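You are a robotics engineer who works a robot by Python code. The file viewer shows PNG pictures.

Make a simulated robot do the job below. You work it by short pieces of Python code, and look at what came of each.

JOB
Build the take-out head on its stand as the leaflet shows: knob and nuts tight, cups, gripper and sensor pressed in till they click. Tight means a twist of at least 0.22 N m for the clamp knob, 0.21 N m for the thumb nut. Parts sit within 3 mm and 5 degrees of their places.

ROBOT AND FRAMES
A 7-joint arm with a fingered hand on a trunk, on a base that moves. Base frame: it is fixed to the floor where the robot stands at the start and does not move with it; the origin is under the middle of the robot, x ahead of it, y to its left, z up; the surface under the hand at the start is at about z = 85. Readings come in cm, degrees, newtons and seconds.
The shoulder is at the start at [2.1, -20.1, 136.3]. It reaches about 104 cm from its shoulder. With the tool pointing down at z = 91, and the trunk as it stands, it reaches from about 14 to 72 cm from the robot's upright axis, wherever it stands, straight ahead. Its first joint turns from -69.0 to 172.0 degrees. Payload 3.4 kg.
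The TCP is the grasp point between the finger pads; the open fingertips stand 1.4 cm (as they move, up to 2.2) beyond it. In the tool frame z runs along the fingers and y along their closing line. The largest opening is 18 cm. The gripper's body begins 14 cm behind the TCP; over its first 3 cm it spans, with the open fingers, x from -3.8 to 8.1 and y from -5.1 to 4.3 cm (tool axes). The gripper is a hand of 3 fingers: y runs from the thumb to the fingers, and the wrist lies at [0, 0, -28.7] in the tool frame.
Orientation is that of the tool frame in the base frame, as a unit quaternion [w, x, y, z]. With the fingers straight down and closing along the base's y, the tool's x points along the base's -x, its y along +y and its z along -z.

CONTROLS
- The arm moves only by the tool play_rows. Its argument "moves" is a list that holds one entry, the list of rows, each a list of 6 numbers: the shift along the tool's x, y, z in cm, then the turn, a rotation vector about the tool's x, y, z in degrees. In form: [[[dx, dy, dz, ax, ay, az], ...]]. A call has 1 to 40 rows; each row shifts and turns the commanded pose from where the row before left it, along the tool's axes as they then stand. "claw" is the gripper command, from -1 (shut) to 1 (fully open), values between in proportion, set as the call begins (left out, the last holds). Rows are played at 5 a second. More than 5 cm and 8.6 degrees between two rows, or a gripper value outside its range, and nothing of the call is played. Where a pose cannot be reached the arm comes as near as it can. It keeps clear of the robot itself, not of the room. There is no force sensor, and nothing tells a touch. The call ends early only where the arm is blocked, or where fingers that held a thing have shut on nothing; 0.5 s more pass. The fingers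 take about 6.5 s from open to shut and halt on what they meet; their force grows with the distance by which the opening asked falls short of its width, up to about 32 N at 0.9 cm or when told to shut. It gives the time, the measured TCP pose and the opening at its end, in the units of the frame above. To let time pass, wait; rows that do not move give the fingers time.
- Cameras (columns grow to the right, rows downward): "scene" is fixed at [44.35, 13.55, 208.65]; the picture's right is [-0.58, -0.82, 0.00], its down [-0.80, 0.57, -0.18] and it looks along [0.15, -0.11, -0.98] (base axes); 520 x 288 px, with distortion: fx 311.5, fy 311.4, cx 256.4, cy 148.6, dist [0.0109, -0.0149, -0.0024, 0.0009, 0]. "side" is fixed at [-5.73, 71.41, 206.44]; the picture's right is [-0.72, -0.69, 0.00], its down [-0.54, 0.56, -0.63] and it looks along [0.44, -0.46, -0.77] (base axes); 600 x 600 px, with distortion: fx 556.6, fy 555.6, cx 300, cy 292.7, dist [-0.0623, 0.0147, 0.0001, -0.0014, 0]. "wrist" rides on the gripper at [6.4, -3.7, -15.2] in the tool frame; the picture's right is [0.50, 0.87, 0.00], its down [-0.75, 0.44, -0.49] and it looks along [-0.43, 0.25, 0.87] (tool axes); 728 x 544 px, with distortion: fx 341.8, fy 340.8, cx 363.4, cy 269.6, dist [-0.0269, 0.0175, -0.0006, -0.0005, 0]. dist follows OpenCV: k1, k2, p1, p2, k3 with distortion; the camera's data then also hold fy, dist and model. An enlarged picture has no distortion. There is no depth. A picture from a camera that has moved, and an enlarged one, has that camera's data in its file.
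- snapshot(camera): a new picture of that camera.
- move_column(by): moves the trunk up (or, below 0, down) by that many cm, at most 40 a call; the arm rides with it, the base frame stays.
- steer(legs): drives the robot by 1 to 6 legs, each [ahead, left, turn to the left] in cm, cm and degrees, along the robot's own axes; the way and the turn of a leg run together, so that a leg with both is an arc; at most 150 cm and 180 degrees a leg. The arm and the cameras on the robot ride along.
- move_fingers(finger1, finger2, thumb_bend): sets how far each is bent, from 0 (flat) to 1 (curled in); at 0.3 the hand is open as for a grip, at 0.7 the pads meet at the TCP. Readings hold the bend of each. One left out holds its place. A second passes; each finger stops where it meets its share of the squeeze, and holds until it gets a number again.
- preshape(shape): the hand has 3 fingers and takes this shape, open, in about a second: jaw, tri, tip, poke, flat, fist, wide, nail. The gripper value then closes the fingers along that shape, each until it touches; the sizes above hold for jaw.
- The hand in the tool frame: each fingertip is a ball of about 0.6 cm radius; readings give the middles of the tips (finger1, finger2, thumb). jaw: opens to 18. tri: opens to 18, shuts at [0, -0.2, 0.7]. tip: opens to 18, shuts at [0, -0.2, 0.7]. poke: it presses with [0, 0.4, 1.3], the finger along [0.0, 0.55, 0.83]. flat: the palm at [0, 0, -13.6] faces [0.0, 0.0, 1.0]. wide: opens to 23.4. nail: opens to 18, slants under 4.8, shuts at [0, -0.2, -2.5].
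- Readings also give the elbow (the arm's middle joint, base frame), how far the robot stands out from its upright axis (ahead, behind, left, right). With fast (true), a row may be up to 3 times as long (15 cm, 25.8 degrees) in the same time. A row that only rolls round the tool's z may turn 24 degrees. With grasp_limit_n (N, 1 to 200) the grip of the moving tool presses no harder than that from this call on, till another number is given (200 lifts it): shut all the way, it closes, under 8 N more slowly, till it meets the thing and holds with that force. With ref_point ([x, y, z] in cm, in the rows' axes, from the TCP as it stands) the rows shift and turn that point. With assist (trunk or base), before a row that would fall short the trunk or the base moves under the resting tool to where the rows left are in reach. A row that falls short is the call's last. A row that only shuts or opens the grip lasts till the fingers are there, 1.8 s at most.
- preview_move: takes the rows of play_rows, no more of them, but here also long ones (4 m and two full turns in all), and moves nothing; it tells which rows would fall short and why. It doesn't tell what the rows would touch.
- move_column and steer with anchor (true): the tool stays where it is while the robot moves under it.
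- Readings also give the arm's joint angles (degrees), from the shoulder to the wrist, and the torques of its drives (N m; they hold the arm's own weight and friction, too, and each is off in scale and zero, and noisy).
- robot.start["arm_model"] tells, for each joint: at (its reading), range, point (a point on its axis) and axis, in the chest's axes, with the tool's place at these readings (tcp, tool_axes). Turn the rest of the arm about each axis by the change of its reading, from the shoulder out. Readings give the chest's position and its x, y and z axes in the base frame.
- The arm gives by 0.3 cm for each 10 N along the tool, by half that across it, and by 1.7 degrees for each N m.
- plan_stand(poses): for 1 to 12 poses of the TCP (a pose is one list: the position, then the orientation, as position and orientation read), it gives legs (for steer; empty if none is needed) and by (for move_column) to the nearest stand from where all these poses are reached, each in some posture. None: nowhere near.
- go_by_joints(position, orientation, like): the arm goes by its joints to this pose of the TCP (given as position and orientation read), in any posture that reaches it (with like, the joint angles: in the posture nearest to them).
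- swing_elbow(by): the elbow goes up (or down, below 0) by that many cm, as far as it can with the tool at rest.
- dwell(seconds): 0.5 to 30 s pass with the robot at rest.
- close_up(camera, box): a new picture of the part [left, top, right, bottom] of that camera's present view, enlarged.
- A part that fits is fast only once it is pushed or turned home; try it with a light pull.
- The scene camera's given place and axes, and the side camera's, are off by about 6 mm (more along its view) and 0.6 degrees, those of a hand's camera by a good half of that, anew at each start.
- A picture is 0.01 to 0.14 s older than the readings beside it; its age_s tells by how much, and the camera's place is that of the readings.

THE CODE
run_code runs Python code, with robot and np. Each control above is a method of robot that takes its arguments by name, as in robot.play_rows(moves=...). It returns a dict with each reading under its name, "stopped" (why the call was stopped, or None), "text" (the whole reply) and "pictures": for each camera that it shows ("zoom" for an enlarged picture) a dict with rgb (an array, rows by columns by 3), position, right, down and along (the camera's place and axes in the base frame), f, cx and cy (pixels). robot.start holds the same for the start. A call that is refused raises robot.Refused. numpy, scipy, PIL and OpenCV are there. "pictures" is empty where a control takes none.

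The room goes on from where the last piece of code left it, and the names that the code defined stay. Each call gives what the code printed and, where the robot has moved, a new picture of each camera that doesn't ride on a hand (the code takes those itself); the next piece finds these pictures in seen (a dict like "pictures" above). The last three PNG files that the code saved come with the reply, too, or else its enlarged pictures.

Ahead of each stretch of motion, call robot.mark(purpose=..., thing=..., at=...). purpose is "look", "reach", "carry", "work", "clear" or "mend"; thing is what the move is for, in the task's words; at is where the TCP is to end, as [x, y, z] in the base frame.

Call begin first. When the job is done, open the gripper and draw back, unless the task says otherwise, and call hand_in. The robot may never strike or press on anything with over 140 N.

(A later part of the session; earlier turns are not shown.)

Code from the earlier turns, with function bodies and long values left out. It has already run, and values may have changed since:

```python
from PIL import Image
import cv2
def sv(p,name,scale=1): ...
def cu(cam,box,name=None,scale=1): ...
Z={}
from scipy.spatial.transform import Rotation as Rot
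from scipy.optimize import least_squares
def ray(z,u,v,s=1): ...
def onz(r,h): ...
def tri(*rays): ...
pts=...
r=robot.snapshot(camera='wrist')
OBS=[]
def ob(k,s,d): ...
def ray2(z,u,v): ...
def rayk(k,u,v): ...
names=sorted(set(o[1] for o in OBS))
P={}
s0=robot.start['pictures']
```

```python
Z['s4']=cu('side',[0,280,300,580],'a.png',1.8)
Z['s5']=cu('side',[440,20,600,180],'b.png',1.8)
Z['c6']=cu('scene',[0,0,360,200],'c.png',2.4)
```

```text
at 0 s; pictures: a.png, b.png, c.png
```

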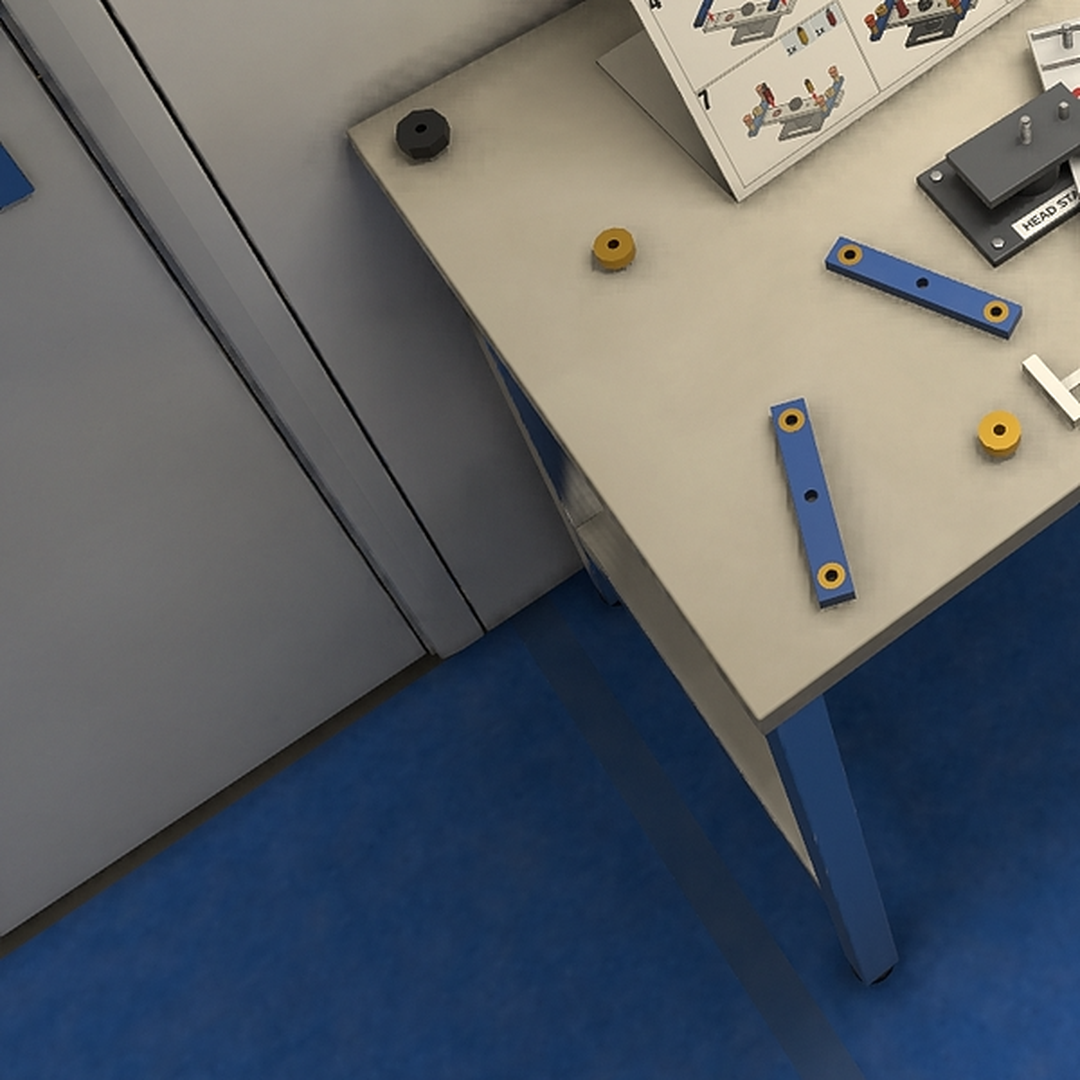

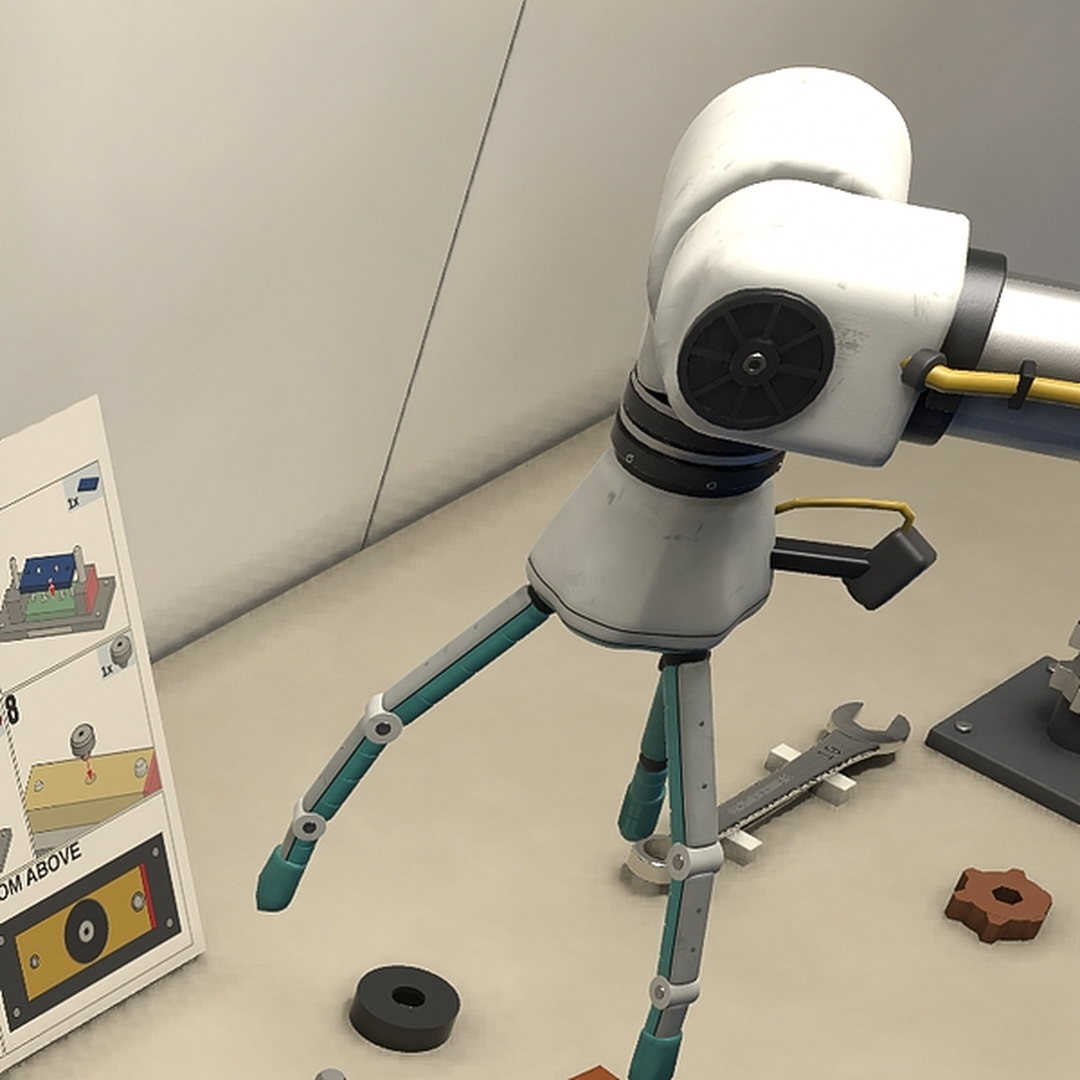

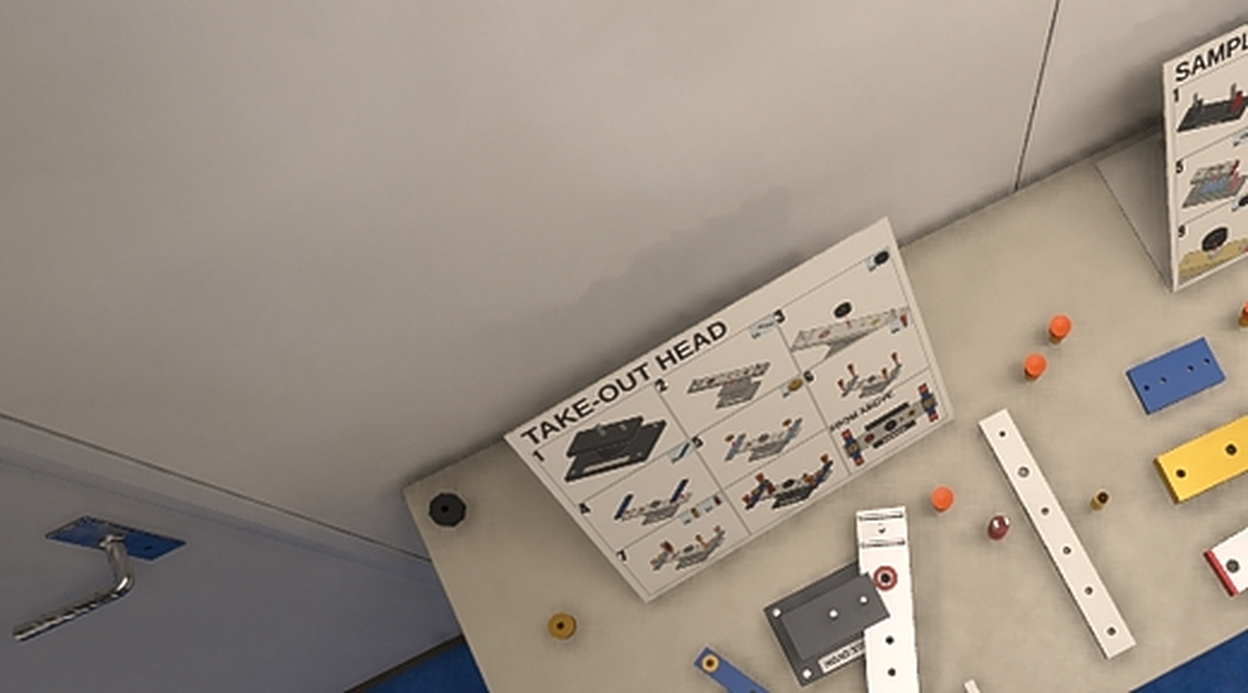

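```python
print('floor',onz(ray(Z['s4'],487,631,1.8),0),onz(ray(Z['s4'],583,568,1.8),0),'leg',onz(ray(Z['s4'],875,980,1.8),0))
print('floor c',onz(ray(Z['c6'],460,637,2.4),0),onz(ray(Z['c6'],345,692,2.4),0))
# seam on the wall: vertical line seen from both cameras
def planeof(r1,r2):
    n=np.cross(r1[1],r2[1]);n/=np.linalg.norm(n);return n,n@r1[0]
n1,d1=planeof(ray(Z['c6'],1057,0,2.4),ray(Z['c6'],1016,189,2.4))
n2,d2=planeof(rayk('s0',325.5,0),rayk('s0',320.5,190))
for h in (85,120): print(np.linalg.solve(np.array([n1,n2,[0,0,1]]),[d1,d2,h]))
print('table back',onz(ray(Z['c6'],1016,190,2.4),85.7))
AM=robot.start['arm_model']
def fk(q,ch=None):
    T=np.eye(4);out=[]
    for i in range(7):
        a=np.array(AM['axis'][i]);a=a/np.linalg.norm(a);p=np.array(AM['point'][i])
        out.append((T@np.r_[p,1])[:3])
        R=Rot.from_rotvec(a*np.radians(q[i]-AM['at'][i])).as_matrix()
        M=np.eye(4);M[:3,:3]=R;M[:3,3]=p-R@p;T=T@M
    return (T@np.r_[AM['tcp'],1])[:3],T[:3,:3]@np.array(AM['tool_axes']).T,np.array(out)
def Rdown(yaw): return Rot.from_euler('z',yaw,degrees=True).as_matrix()@np.diag([-1.,1,-1])
def quat(R):
    x,y,z,w=Rot.from_matrix(R).as_quat();return [w,x,y,z]
def Rq(q): return Rot.from_quat([q[1],q[2],q[3],q[0]]).as_matrix()
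def pose(p,yaw): return [float(x) for x in list(p)+quat(Rdown(yaw))]
L=[pose(p,0) for p in [(48,11,87),(56,12,92),(93,42,87),(48,41,87),(74,38,87),(42,29,87),(64,24,95),(61,0,95)]]
print(robot.plan_stand(poses=L)['text'])
print(robot.plan_stand(poses=L+[pose((69,-27,88),0),pose((58,-48,88),0)])['text'])
```

```text
floor [100.58  55.13   0.  ] [98.93 43.32  0.  ] leg [43.35 49.43  0.  ]
floor c [104.03  72.91   0.  ] [107.74  96.26   0.  ]
[141.53 -95.74  85.  ]
[131.96 -84.61 120.  ]
table back [ 86.98 -35.52  85.7 ]
legs: [[22.5, 37.5, 0.0], [0.0, 0.0, 15.0]]
by: 0.0
legs: [[22.5, -7.5, 0.0], [0.0, 0.0, 60.0]]
by: -30.0
at 0 s; pictures: scene, side
```

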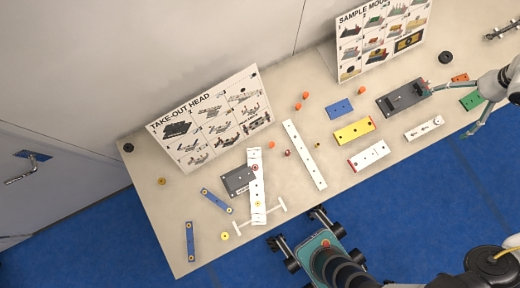

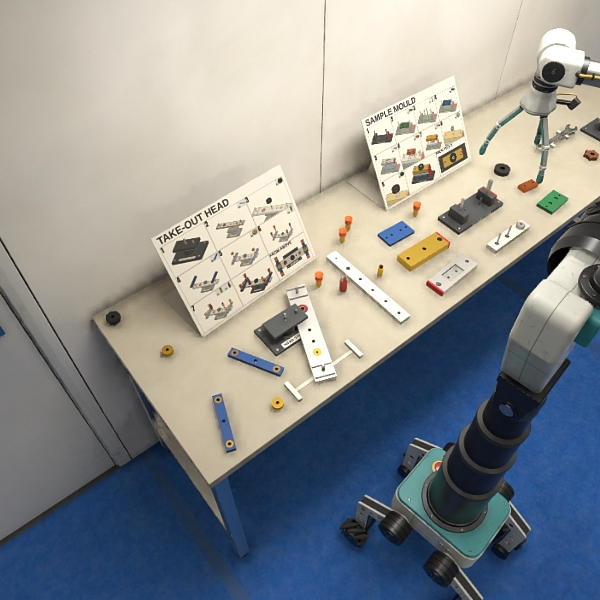

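```python
print('wheels',onz(rayk('c0',267,241),5),onz(rayk('c0',309,212),5),onz(rayk('c0',318,205),5),'body',onz(rayk('c0',304,239),25))
LOG=[]
def rec(r,show=True):
    global S
    if 'position' in r:
        S=r; LOG.append({k:v for k,v in r.items() if k!='pictures'})
    if show:
        R=Rq(r['orientation'])
        print('t',r['time'],'stop',r['stopped'],'pos',r['position'],'yaw %.2f'%(np.degrees(np.arctan2(R[1,1],R[0,1]))-90),'z',np.round(R[:,2],4).tolist(),'w',r['width'],'bend',r['bend'],'\n  tips',r['fingertips'],'\n  q',r['joint angles'],'tau',r['joint torques'],'elbow',r['elbow'])
    return r
S=robot.start
TP={'w0':(np.array(S['position']),Rq(S['orientation']))}
robot.mark(purpose='reach',thing='beam of the take-out head',at=[62,-19,118])
r=rec(robot.steer(legs=[[14.5,17,20]])); print(r['text'])
def wsnap(key,name=None,s=1.5):
    z=robot.snapshot(camera='wrist')['pictures']['wrist']; Z[key]=z; TP[key]=(np.array(S['position']),Rq(S['orientation']))
    if name: sv(z,name,s)
    return z
z=wsnap('w1','a.png')
for k in ('w0','w1'):
    p,R=TP[k];z=Z[k]; print(np.round(R.T@(z['position']-p),3).tolist(),np.round(R.T@np.array([z['right'],z['down'],z['along']]).T,4).tolist())
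```

```text
wheels [22.84 20.61  5.  ] [ 21.89 -11.82   5.  ] [ 22.08 -19.2    5.  ] body [13.69  2.09 25.  ]
t 2.4 stop None pos [62.55, -18.61, 118.31] yaw 20.28 z [-0.002, -0.0004, -1.0] w 18.0 bend [0.3, 0.3, 0.3] 
  tips [[8.29, 4.77, 0.66], [-8.3, 4.83, 0.66], [0.06, -9.59, 0.73]] 
  q [38.5, 106.9, -29.3, 122.2, 106.3, -91.6, -67.1] tau [5.4, 21.1, 6.78, -2.17, -0.94, -0.06, -0.05] elbow [29.76, -35.03, 145.8]
time: 2.4
position: [62.55, -18.61, 118.31]
orientation: [-0.001, -0.176, 0.984, 0.0]
width: 18.0
shape: jaw
bend: [0.3, 0.3, 0.3]
fingertips: [[8.29, 4.77, 0.66], [-8.3, 4.83, 0.66], [0.06, -9.59, 0.73]]
joint angles: [38.5, 106.9, -29.3, 122.2, 106.3, -91.6, -67.1]
joint torques: [5.4, 21.1, 6.78, -2.17, -0.94, -0.06, -0.05]
elbow: [29.76, -35.03, 145.8]
trunk travel left (down, up): [-46.8, 7.4]
robot x, y, heading: [11.37, 19.56, 20.3]
stands out: [44.1, 28.1, 26.3, 66.0]
chest position: [11.69, 18.63, 136.22]
chest axes: [[0.938, 0.3467, -0.0039], [-0.3467, 0.938, 0.0061], [0.0058, -0.0044, 1.0]]
[6.65, -3.79, -15.14] [[0.5009, -0.7544, -0.4243], [0.8655, 0.4357, 0.247], [-0.0015, -0.4909, 0.8712]]
[6.506, -3.817, -15.159] [[0.501, -0.7536, -0.4254], [0.8655, 0.4358, 0.2471], [-0.0007, -0.4919, 0.8706]]
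at 2 s; pictures: scene, side, a.png
```

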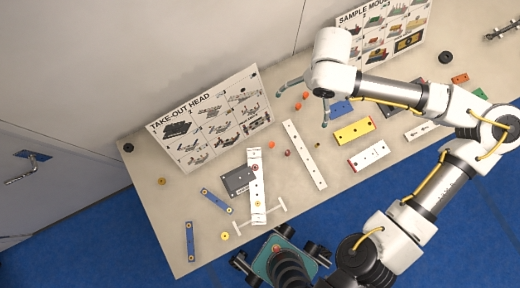

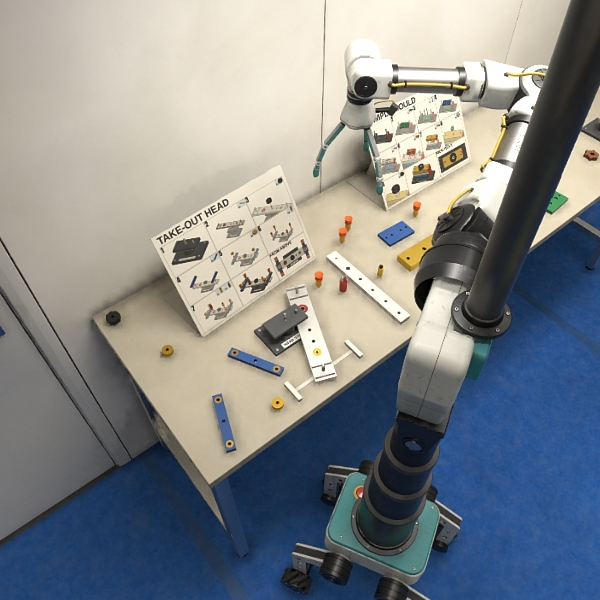

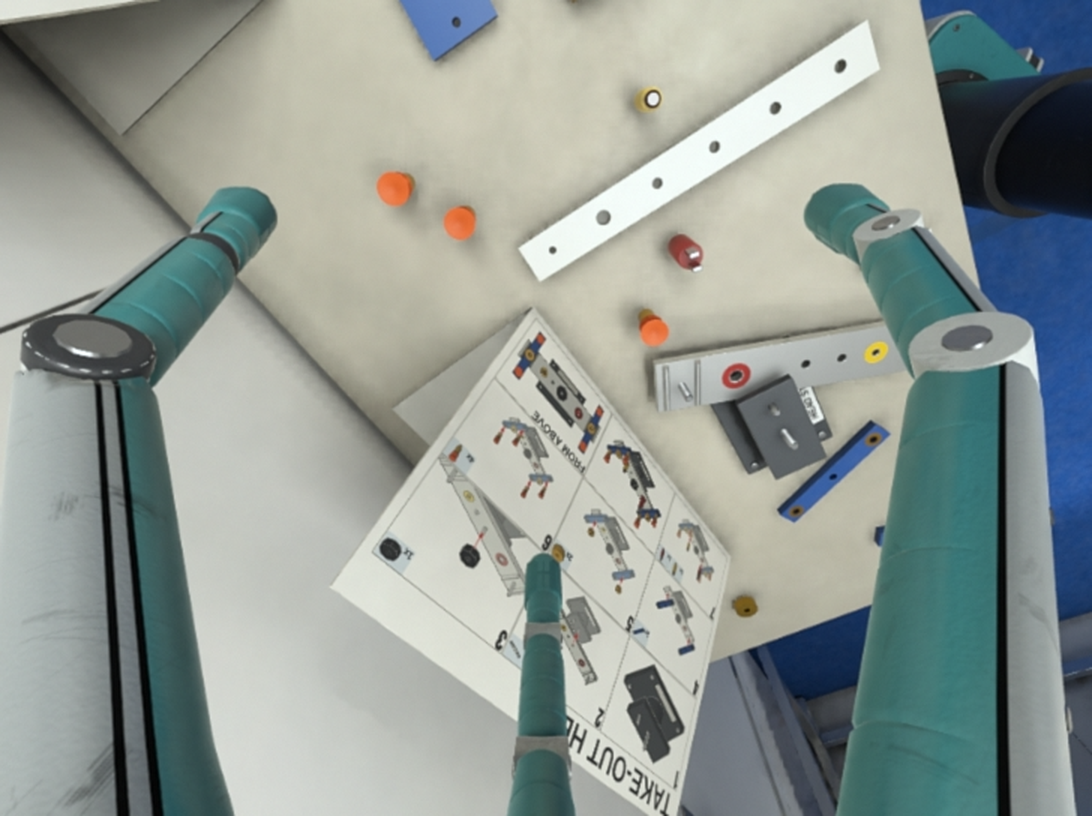

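```python
CAL={c:np.zeros(6) for c in ('scene','side','wrist')}
SIZE={'scene':(520,288),'side':(600,600),'wrist':(728,544)}
def campose(z,cam,cal=None):
    cal=CAL[cam] if cal is None else cal
    R=np.array([z['right'],z['down'],z['along']],float).T
    U,_,Vt=np.linalg.svd(R);R=U@Vt
    return np.array(z['position'])+R@cal[:3], R@Rot.from_rotvec(np.radians(cal[3:])).as_matrix()
def proj(z,cam,X):
    o,R=campose(z,cam); Y=(np.asarray(X,float)-o)@R; x=Y[...,0]/Y[...,2]; y=Y[...,1]/Y[...,2]
    if 'dist' in z:
        k1,k2,p1,p2,k3=z['dist']; r2=x*x+y*y; f=1+k1*r2+k2*r2*r2
        x,y=x*f+2*p1*x*y+p2*(r2+2*x*x), y*f+p1*(r2+2*y*y)+2*p2*x*y
    return np.stack([z['f']*x+z['cx'],z.get('fy',z['f'])*y+z['cy']],-1)
def cray(z,cam,u,v,s=1):
    x,y=ray2(z,(u+.5)/s-.5,(v+.5)/s-.5); o,R=campose(z,cam); d=R@[x,y,1]; return o,d/np.linalg.norm(d)
FULL={'scene':Z['c0'],'side':Z['s0'],'wrist':Z['w1']}
def zoomat(cam,X,half=None,mag=6):
    z=FULL[cam]; u,v=proj(z,cam,X); W,H=SIZE[cam]
    o,R=campose(z,cam)
    if (np.array(X)-o)@R[:,2]<0 or not(2<u<W-2 and 2<v<H-2): return None
    if half:
        d=(np.array(X)-o)@R[:,2]; mag=min(mag,max(1.05,H/(2*half*z['f']/d)))
    w,h=W/mag,H/mag
    l=float(np.clip(u-w/2,0,W-w));t=float(np.clip(v-h/2,0,H-h))
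    zz=robot.close_up(camera=cam,box=[int(l),int(t),int(l+w),int(t+h)])['pictures']['zoom']; zz['cam']=cam; return zz
def ortho(z,X,half,n=240,B=np.eye(3)):
    g=(np.arange(n)-(n-1)/2)*2*half/n
    A,C=np.meshgrid(g,g)   # column -> -y(B1), row -> -x(B0)
    Pts=np.array(X)-C[...,None]*B[:,0]-A[...,None]*B[:,1]
    uv=proj(z,z['cam'],Pts).astype(np.float32)
    return cv2.remap(z['rgb'],uv[...,0],uv[...,1],cv2.INTER_CUBIC)
def o2w(X,half,n,u,v,B=np.eye(3)):
    k=2*half/n; return np.array(X)-(v-(n-1)/2)*k*B[:,0]-(u-(n-1)/2)*k*B[:,1]
from scipy.ndimage import map_coordinates,gaussian_filter
def fitcirc(z,X,rad,search=0.6,B=np.eye(3),tol=0.15,arc=None):
    half=rad*1.5+search;n=240;k=n/(2*half);im=ortho(z,X,half,n,B)
    f=gaussian_filter(im.astype(np.float32),(1.2,1.2,0)); gy,gx=np.gradient(f,axis=(0,1))
    th=np.linspace(0,2*np.pi,72,endpoint=False)
    if arc is not None:  # arcs in world degrees about B
        wa=np.degrees(np.arctan2(-np.cos(th),-np.sin(th))); th=th[np.any([np.abs((wa-a+180)%360-180)<=b for a,b in arc],0)]
    best=None
    for rr in rad*k*np.array([0.95,1,1.05]):
        acc=np.zeros((n,n),np.float32)
        for t in th[::2]:
            g=np.sqrt(np.linalg.norm(gx*np.cos(t)+gy*np.sin(t),axis=2)).astype(np.float32)
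            acc+=cv2.warpAffine(g,np.float32([[1,0,-rr*np.cos(t)],[0,1,-rr*np.sin(t)]]),(n,n))
        yy,xx=np.mgrid[:n,:n]; acc[np.hypot(xx-n/2,yy-n/2)>search*k+1]=0
        i=np.unravel_index(acc.argmax(),acc.shape)
        if best is None or acc[i]>best[0]: best=(acc[i],i[1],i[0],rr)
    c=np.array(best[1:],float)
    for it in range(3):
        rs=c[2]+np.linspace(-1,1,41)*max(3,tol*rad*k/(1+it*.5))
        xs=c[0]+np.outer(np.cos(th),rs);ys=c[1]+np.outer(np.sin(th),rs)
        pr=np.stack([map_coordinates(f[...,j],[ys,xs],order=3,mode='nearest') for j in range(3)],-1)
        g=np.linalg.norm(np.gradient(pr,axis=1),axis=2); j=g.argmax(1)
        ex=xs[np.arange(len(th)),j];ey=ys[np.arange(len(th)),j]
        sol=least_squares(lambda c:np.hypot(ex-c[0],ey-c[1])-c[2],c,loss='cauchy',f_scale=0.8); c=sol.x
    vis=im.copy()
    for x,y in zip(c[0]+c[2]*np.cos(th[::2]),c[1]+c[2]*np.sin(th[::2])): cv2.circle(vis,(int(round(x)),int(round(y))),1,(0,255,0),-1)
    return o2w(X,half,n,c[0],c[1],B),c[2]/k,float(np.median(np.abs(sol.fun))/k),vis
def montage(ims,name,cols=6):
    if not ims: return
    h,w=ims[0][1].shape[:2]; cols=min(cols,len(ims)); rows=-(-len(ims)//cols); M=np.zeros((rows*h,cols*w,3),np.uint8)
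    for i,(t,im) in enumerate(ims):
        im=cv2.resize(im,(w,h)).copy(); cv2.putText(im,t,(3,14),0,0.5,(255,0,255),1); M[i//cols*h:(i//cols+1)*h,i%cols*w:(i%cols+1)*w]=im
    Image.fromarray(M).save(name)
RAD=dict(red=1.38,yel=1.1,hc=.46,hp=.46,armd=.9,arme=.9,armc=.46,brm1=.9,brm2=.9,brmc=.46,r1=.33,r2=.6,r3=.42,r4=.42,r5=.42,r6=.42,cup1=1.2,cup2=1.2,cup3=1.2,cup4=1.2,nut1=.42,nut2=.42,m1=.32,y1=.52,y2=.62,stud_top=.3,pin_top=.25)
MEAS={}  # (view,name) -> (cam, picture data, normalised coords)
def addmeas(view,n,z,X):
    o,R=campose(z,z['cam']);Y=(X-o)@R; MEAS[(view,n)]=(z['cam'],{k:v for k,v in z.items() if k!='rgb'},Y[:2]/Y[2])
def measure(cam,view,ns,name,search=0.6):
    ims=[]
    for n in ns:
        z=zoomat(cam,P[n],half=RAD[n]*1.5+search+.3)
        if z is None: continue
        X,r,e,vis=fitcirc(z,P[n],RAD[n],search); addmeas(view,n,z,X)
        ims.append(('%s r%.2f e%.3f'%(n,r,e),vis))
    montage(ims,name)
al=[n for n in RAD if n not in('stud_top','pin_top')]
measure('scene','c',al,'a.png',.9); measure('side','s',al,'b.png',.9)
measure('wrist','w1',['r1','r2','r3','r4','r5','r6','cup1','cup2','cup3','m1','red','yel','hc','hp','armd','arme','nut1'],'c.png',1.2)
```

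```text
at 2 s; pictures: a.png, b.png, c.png
```

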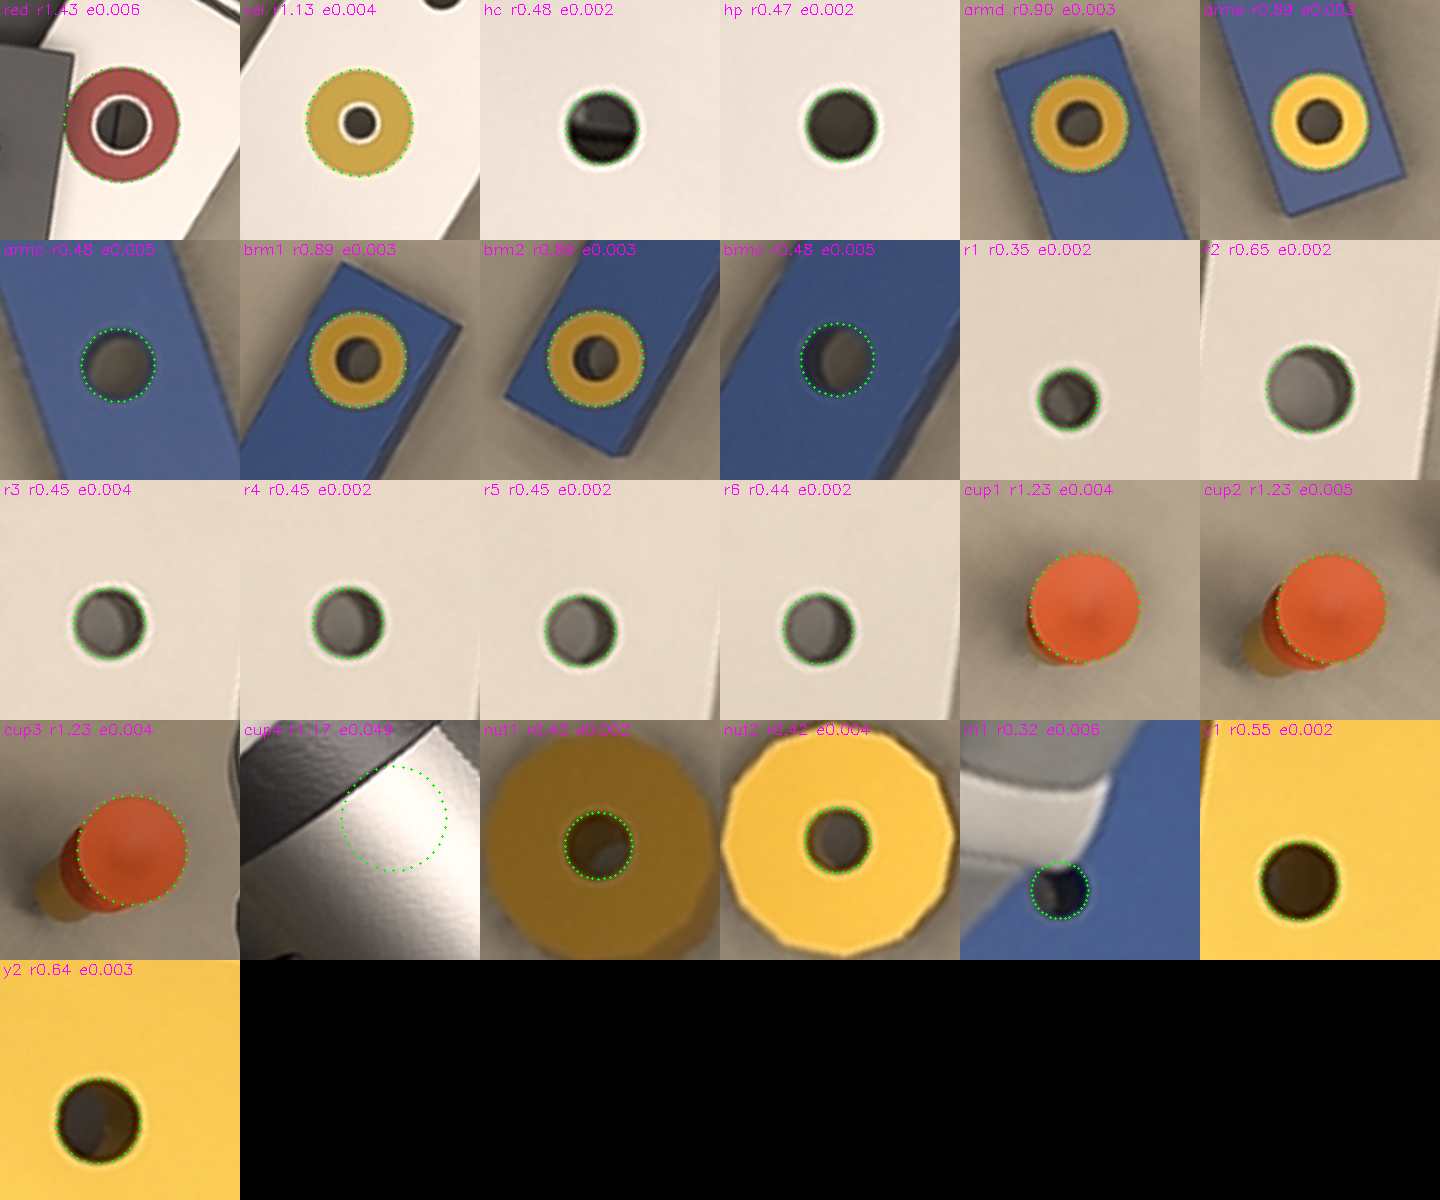

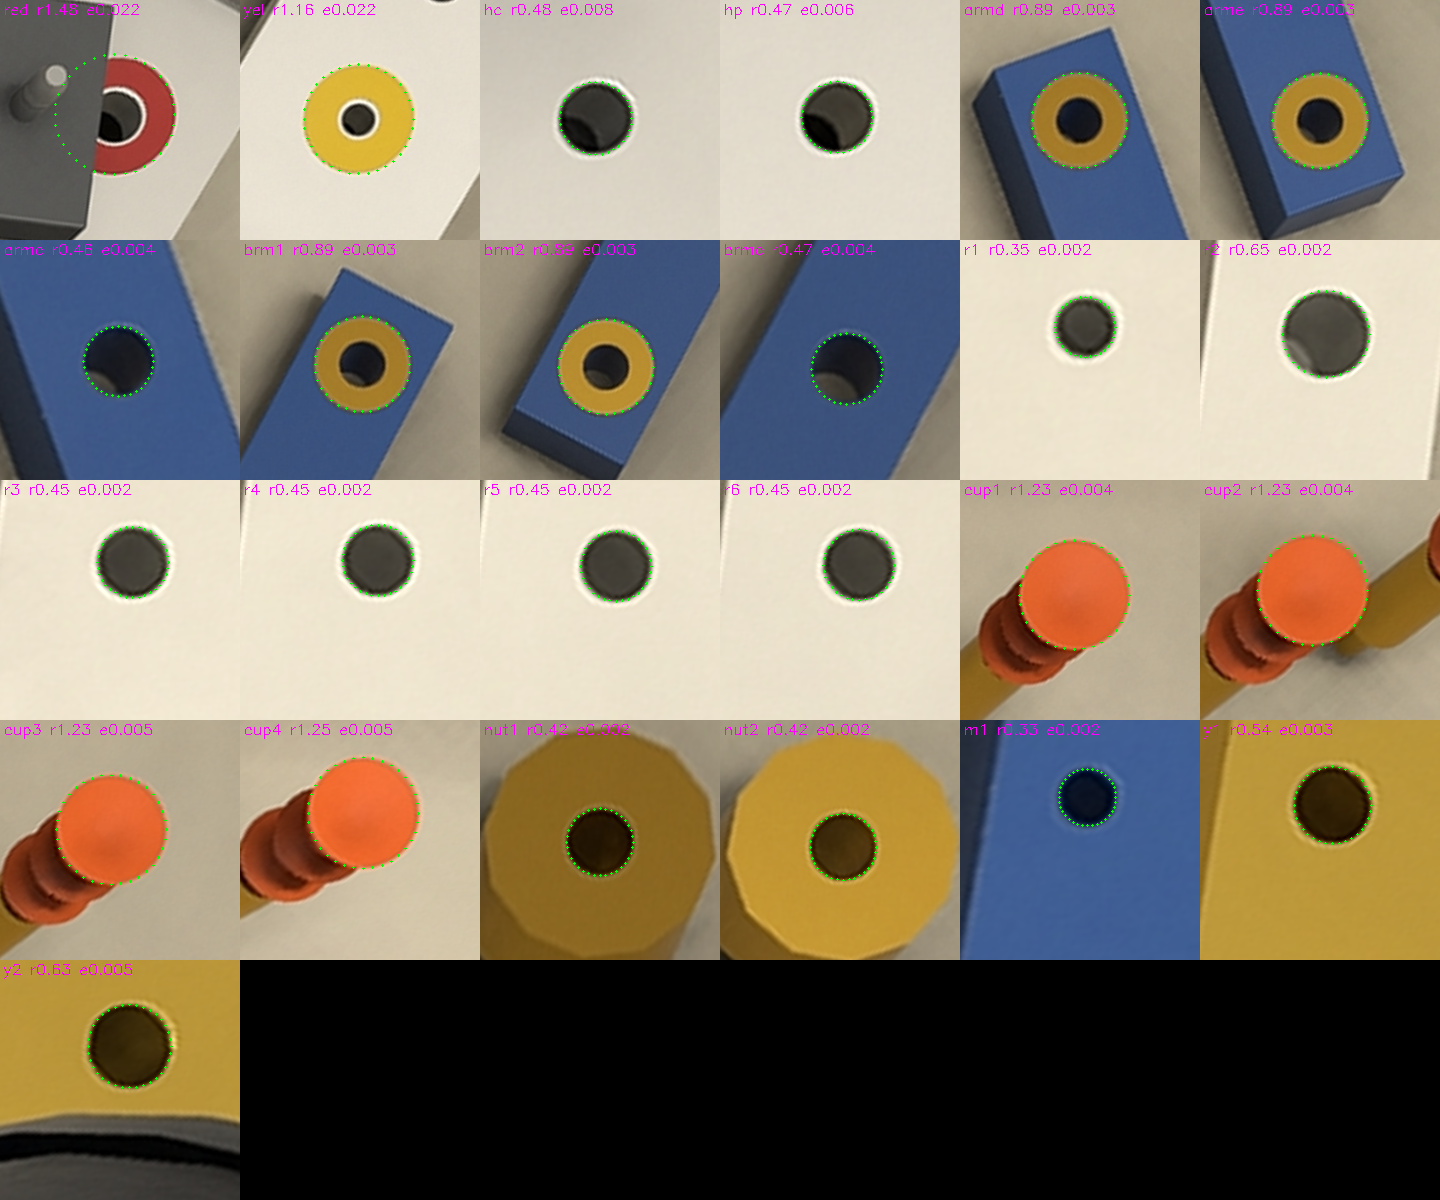

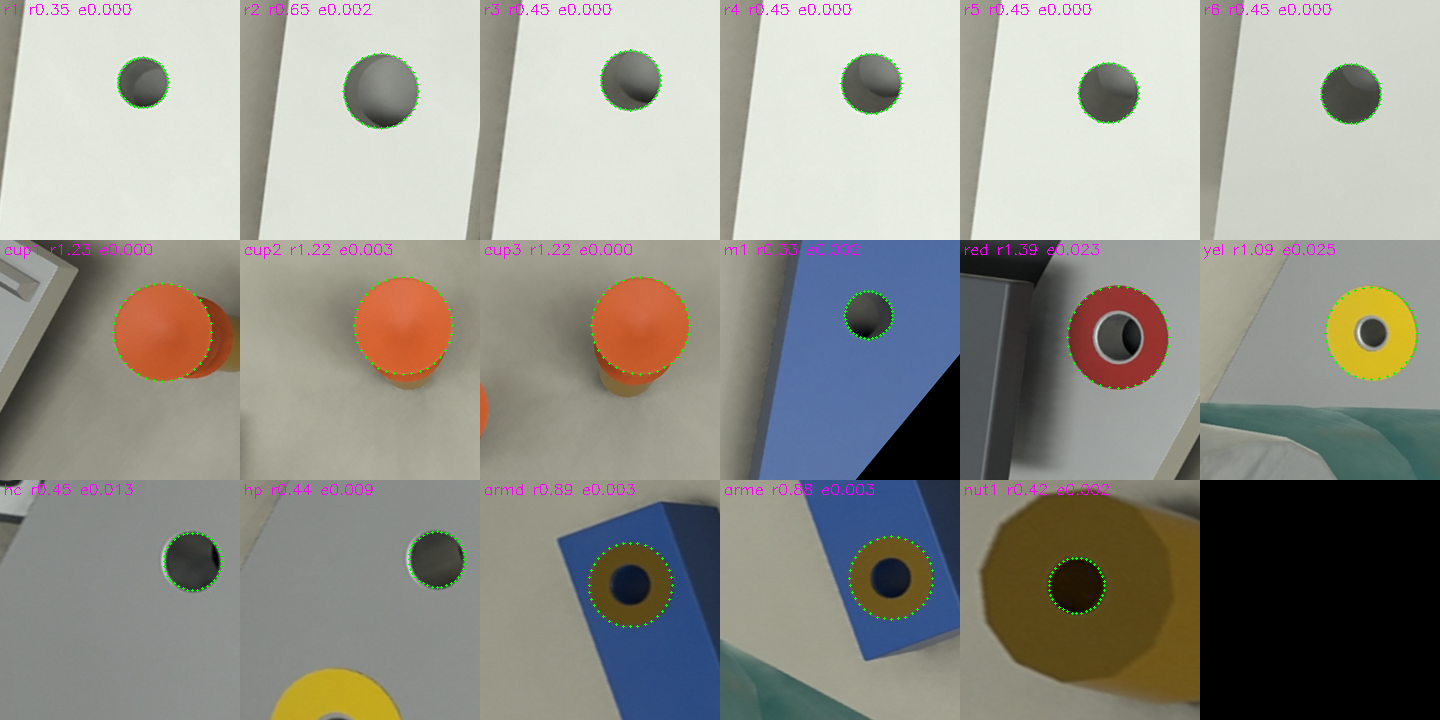

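```python
for k in [('c','cup4'),('s','red'),('w1','hc'),('w1','hp')]: MEAS.pop(k,None)
SIG={}
# hand-picked points as weaker observations
for k,n,u,v in OBS:
    view={'s':'s','c':'c','w':'w0'}[k[0]]; cam={'s':'side','c':'scene','w':'wrist'}[k[0]]
    if (view,n) not in MEAS:
        MEAS[(view,n)]=(cam,{a:b for a,b in Z[k].items() if a!='rgb'},np.array(ray2(Z[k],u,v))); SIG[(view,n)]=0.8/Z[k]['f']
LEVEL=[['r1','r2','r3','r4','r5','r6'],['armd','arme','brm1','brm2'],['armc','brmc'],['cup1','cup2','cup3','cup4'],['nut1','nut2'],['y1','y2','y3'],['m1','m2','m3','m4'],['tp1','tp2','tp3','tp4'],['bolt1','bolt2']]
DV={}
from scipy.sparse import lil_matrix
def bundle(sp=0.04,sr=0.05,verbose=True):
    global COV
    cnt={}
    for v,n in MEAS: cnt[n]=cnt.get(n,0)+1
    ns=sorted(n for n in cnt if cnt[n]>1); ni={n:i for i,n in enumerate(ns)}
    keys=[k for k in MEAS if k[1] in ni]
    vs=sorted({v for v,n in keys if MEAS[(v,n)][0]=='wrist'}); vi={v:i for i,v in enumerate(vs)}
    cams=['scene','side','wrist']
    ci=np.array([cams.index(MEAS[k][0]) for k in keys]); pi=np.array([ni[k[1]] for k in keys]); wi=np.array([vi.get(k[0],len(vs)) for k in keys])
    OR=[campose(MEAS[k][1],None,np.zeros(6)) for k in keys]; O=np.array([a for a,b in OR]); R0=np.array([b for a,b in OR])
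    U=np.array([np.r_[MEAS[k][2],1] for k in keys]); U/=np.linalg.norm(U,axis=1)[:,None]
    sg=np.array([SIG.get(k,{'scene':1.5e-4,'side':1e-4,'wrist':3e-4}[MEAS[k][0]]) for k in keys])
    nv=len(vs)
    def un(x): return x[:18].reshape(3,6),x[18:18+6*nv].reshape(nv,6),x[18+6*nv:].reshape(-1,3)
    def res(x):
        c,dv,X=un(x); d=c[ci]+np.vstack([dv,np.zeros(6)])[wi]
        Y=np.einsum('nji,nj->ni',R0,X[pi]-O)-d[:,:3]; Y=Rot.from_rotvec(np.radians(d[:,3:])).inv().apply(Y)
        Y/=np.linalg.norm(Y,axis=1)[:,None]
        out=[((Y-U)/sg[:,None]).ravel(),(c/np.array([[.5,.5,.9,.5,.5,.5]]*2+[[.25,.25,.4,.3,.3,.3]])).ravel(),(dv/np.array([sp]*3+[sr]*3)).ravel()]
        for g in LEVEL:
            zz=np.array([X[ni[n],2] for n in g if n in ni])
            if len(zz): out.append((zz-zz.mean())/0.01)
        return np.concatenate(out)
    x0=np.r_[np.concatenate([CAL[c] for c in cams]),np.concatenate([DV.get(v,np.zeros(6)) for v in vs]),np.concatenate([P[n] for n in ns])]
    sol=least_squares(res,x0,loss='soft_l1',f_scale=2,x_scale=1,max_nfev=80)
    c,dv,X=un(sol.x); COV=np.linalg.pinv(sol.jac.T@sol.jac); sd=np.sqrt(np.diag(COV)); sc,sv_,sX=un(sd)
    for i,k in enumerate(cams): CAL[k]=c[i].copy(); print(k,np.round(c[i],3).tolist(),'+-',sc[i])
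    for v in vs: DV[v]=dv[vi[v]].copy()
    for v in vs[-8:]: print(v,np.round(DV[v],3).tolist())
    for n in ns: P[n]=X[ni[n]].copy()
    e=np.linalg.norm(sol.fun[:3*len(keys)].reshape(-1,3),axis=1); print('rms',np.sqrt((e**2).mean()),[(keys[i],round(e[i],1)) for i in np.argsort(-e)[:6]])
    if verbose:
        for n in (ns if verbose is True else verbose):
            if n in ni: print(n,P[n],sX[ni[n]])
bundle()
```

```text
scene [0.177, -0.317, -0.51, 0.215, -0.338, -0.401] +- [0.26 0.27 0.37 0.1  0.1  0.14]
side [-0.187, 0.027, -0.976, -0.028, -0.08, 0.382] +- [0.27 0.28 0.4  0.06 0.11 0.12]
wrist [0.132, 0.032, 0.368, -0.121, -0.233, 0.28] +- [0.24 0.22 0.35 0.07 0.12 0.14]
w0 [-0.006, 0.008, 0.004, -0.009, -0.014, 0.007]
w1 [0.01, -0.007, -0.0, 0.005, 0.008, 0.0]
rms 0.3693732777275284 [(('c', 'tp3'), np.float64(1.0)), (('c', 'tp1'), np.float64(1.0)), (('s', 'red'), np.float64(0.8)), (('c', 'r1'), np.float64(0.7)), (('w0', 'm4'), np.float64(0.7)), (('c', 'm1'), np.float64(0.7))]
armc [55.61 25.06 86.09] [0.24 0.24 0.39]
armd [61.27 27.08 86.14] [0.25 0.25 0.39]
arme [49.95 23.05 86.14] [0.23 0.23 0.39]
b1 [65.93  3.71 87.87] [0.28 0.26 0.42]
b2 [63.11 -1.1  88.07] [0.27 0.26 0.42]
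b3 [37.46 14.18 86.19] [0.22 0.22 0.42]
b4 [40.29 18.95 86.11] [0.22 0.23 0.42]
bolt1 [61.87 17.72 86.11] [0.26 0.25 0.4 ]
bolt2 [54.13 18.77 86.11] [0.24 0.24 0.4 ]
brm1 [54.04 39.05 86.13] [0.24 0.26 0.39]
brm2 [43.46 44.75 86.14] [0.23 0.25 0.39]
brmc [48.75 41.89 86.09] [0.23 0.25 0.39]
cup1 [61.18 -4.94 90.31] [0.25 0.24 0.38]
cup2 [ 67.91 -22.82  90.31] [0.28 0.26 0.38]
cup3 [ 70.03 -28.    90.31] [0.29 0.27 0.38]
cup4 [ 58.75 -47.9   90.31] [0.3  0.29 0.38]
hc [51.72  8.95 87.09] [0.23 0.23 0.38]
hp [48.63 10.8  86.91] [0.23 0.22 0.38]
jaw1 [55.34 -7.86 91.7 ] [0.26 0.25 0.41]
jaw2 [54.89 -9.03 91.64] [0.26 0.25 0.41]
knob [93.64 42.51 86.89] [0.41 0.34 0.51]
lfL [71.48 29.39 85.45] [0.32 0.29 0.5 ]
lfR [ 69.05 -12.46  85.41] [0.29 0.28 0.43]
m1 [ 58.86 -33.21  85.91] [0.28 0.26 0.38]
m2 [ 58.45 -35.4   85.91] [0.28 0.27 0.38]
m3 [ 57.79 -38.92  85.91] [0.29 0.27 0.38]
m4 [ 57.4  -41.11  85.91] [0.29 0.28 0.38]
nut1 [74.47 38.7  86.5 ] [0.28 0.29 0.39]
nut2 [42.85 29.72 86.5 ] [0.22 0.23 0.39]
pin_top [56.75  8.92 91.25] [0.25 0.25 0.41]
r1 [ 64.02 -15.7   86.51] [0.27 0.25 0.38]
r2 [ 58.86 -15.02  86.51] [0.26 0.24 0.38]
r3 [ 53.69 -14.32  86.51] [0.25 0.23 0.38]
r4 [ 48.53 -13.64  86.51] [0.24 0.23 0.38]
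r5 [ 43.37 -12.95  86.51] [0.23 0.22 0.38]
r6 [ 38.21 -12.26  86.51] [0.23 0.21 0.38]
red [57.73  5.36 87.51] [0.24 0.23 0.38]
sA [62.42  2.72 90.44] [0.27 0.26 0.41]
sB [41.03 15.37 88.81] [0.22 0.23 0.41]
sens [ 51.   -20.04  89.54] [0.26 0.26 0.42]
stud_top [57.25 12.49 92.47] [0.25 0.25 0.4 ]
tc1 [99.55 46.   84.91] [0.44 0.35 0.52]
tc2 [40.12 54.02 84.64] [0.26 0.27 0.5 ]
tp1 [59.24  6.64 89.71] [0.25 0.24 0.39]
tp2 [53.75  7.41 89.71] [0.24 0.23 0.39]
tp3 [55.19 18.24 89.71] [0.24 0.24 0.39]
tp4 [60.68 17.5  89.71] [0.25 0.25 0.39]
y1 [ 48.24 -29.67  87.31] [0.26 0.24 0.38]
y2 [ 47.13 -36.18  87.31] [0.26 0.25 0.38]
y3 [ 46.04 -42.71  87.31] [0.28 0.27 0.38]
yel [45.7  12.54 86.73] [0.22 0.22 0.38]
at 2 s; pictures: none, as the robot has not moved
```

```python
def cur(): return np.array(S['position'],float),Rq(S['orientation'])
def path(p0,R0,wps,v=20,w=38,blend=4,acc=0.5):
    ps=[np.array(p0,float)]+[np.array(a,float) for a,b in wps]; Rs=[R0]+[b for a,b in wps]
    # dense polyline in 'time' at full speed, then smoothed to round the corners
    dt=0.01; VP=[];VR=[]
    for i in range(len(wps)):
        d=ps[i+1]-ps[i]; rv=Rot.from_matrix(Rs[i+1]@Rs[i].T).as_rotvec()
        vi=v[i] if np.ndim(v) else v
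        n=max(1,int(np.ceil(max(np.linalg.norm(d)/vi,np.degrees(np.linalg.norm(rv))/w)/dt)))
        VP+= [np.eye(len(wps))[i]/n]*n
    VP=np.array(VP); k=max(1,int(acc/dt)); ker=np.ones(k)/k
    F=np.cumsum(np.stack([np.convolve(VP[:,j],ker) for j in range(len(wps))],1),0)
    N=max(1,int(np.ceil(len(F)*dt/0.2))); out=[]
    for j in range(1,N+1):
        f=F[int(round(j*len(F)/N))-1]; p=ps[0].copy(); R=R0
        for i in range(len(wps)):
            p=p+f[i]*(ps[i+1]-ps[i]); R=Rot.from_rotvec(f[i]*Rot.from_matrix(Rs[i+1]@Rs[i].T).as_rotvec()).as_matrix()@R
        out.append((p,R))
    out[-1]=(ps[-1],Rs[-1]); return out
def torows(p0,R0,poses):
    rows=[]
    for p,R in poses:
        rows.append([float(x) for x in np.r_[R0.T@(p-p0),np.degrees(Rot.from_matrix(R0.T@R).as_rotvec())]]); p0,R0=p,R
    return rows
CMD=cur()
def go(wps,claw=None,v=20,w=38,acc=0.5,frm=None,preview=True,dry=False,extra=0,**kw):
    global CMD
    p0,R0=frm if frm is not None else CMD
    rows=torows(p0,R0,path(p0,R0,wps,v,w,acc=acc))+[[0.]*6]*extra
    if preview or dry:
        t=robot.preview_move(moves=[rows[:40]])['text']
        if dry: print(len(rows),t); return
        if 'short' in t and 'no row' not in t.lower() and 'none' not in t.lower(): print('PREVIEW',t); raise Exception('preview')
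    if claw is not None: kw['claw']=float(claw)
    for i in range(0,len(rows),40):
        r=rec(robot.play_rows(moves=[rows[i:i+40]],**kw),show=i+40>=len(rows))
        if r['stopped']: print('STOPPED',r['text']); CMD=cur(); return r
    CMD=(np.array(wps[-1][0],float),wps[-1][1]); p,R=cur()
    print('  err',p-CMD[0],np.degrees(Rot.from_matrix(R@CMD[1].T).as_rotvec()))
    return r
wp=[([51,3,103],Rdown(-15))]
go(wp,dry=True)
robot.mark(purpose='reach',thing='beam of the take-out head',at=[47.5,12.5,87.5])
r=go(wp,claw=0.15,preview=False); print(r['text'],r['pictures'].keys())
FULL['wrist']=wsnap('w2','a.png')
```

```text
10 would fall short: row 7, 8, 9 (row 7: joint 2, 4 at its end (1 is at the shoulder); short by 3.2 cm and 4.0 degrees; another posture of the arm reaches the last pose; with assist the robot looks for a place from which the rows are in reach)
fingertips at the last pose, as now bent (base frame): [[44.0, 9.8, 102.4], [60.1, 5.5, 102.5], [48.3, -6.3, 102.5]]
t 4.8 stop None pos [55.33, -5.36, 108.84] yaw -1.26 z [-0.0001, -0.006, -1.0] w 10.31 bend [0.47, 0.47, 0.47] 
  tips [[4.96, 2.88, 0.67], [-4.99, 2.81, 0.89], [-0.02, -5.83, 0.71]] 
  q [17.6, 103.2, -20.1, 144.6, 95.2, -79.0, -18.6] tau [7.03, 22.75, 5.41, -1.28, -0.8, 0.05, -0.08] elbow [33.8, -34.08, 144.89]
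  err [ 4.33 -8.36  5.84] [-0.34  0.04 13.74]
time: 4.8
position: [55.33, -5.36, 108.84]
orientation: [0.0, 0.011, 1.0, -0.003]
width: 10.31
shape: jaw
bend: [0.47, 0.47, 0.47]
fingertips: [[4.96, 2.88, 0.67], [-4.99, 2.81, 0.89], [-0.02, -5.83, 0.71]]
joint angles: [17.6, 103.2, -20.1, 144.6, 95.2, -79.0, -18.6]
joint torques: [7.03, 22.75, 5.41, -1.28, -0.8, 0.05, -0.08]
elbow: [33.8, -34.08, 144.89]
out of reach, approached as far as the arm can: row 6 (row 6: joint 4 at its end (1 is at the shoulder); short by 0.4 cm and 0.0 degrees)
joints allow a turn about the tool's z of: [190.0, -150.0]
trunk travel left (down, up): [-46.8, 7.4]
robot x, y, heading: [11.39, 19.53, 20.3]
stands out: [41.4, 28.1, 26.3, 66.7]
chest position: [11.7, 18.64, 136.22]
chest axes: [[0.938, 0.3467, -0.004], [-0.3466, 0.938, 0.0058], [0.0057, -0.0041, 1.0]] dict_keys([])
at 5 s; pictures: scene, side, a.png
```

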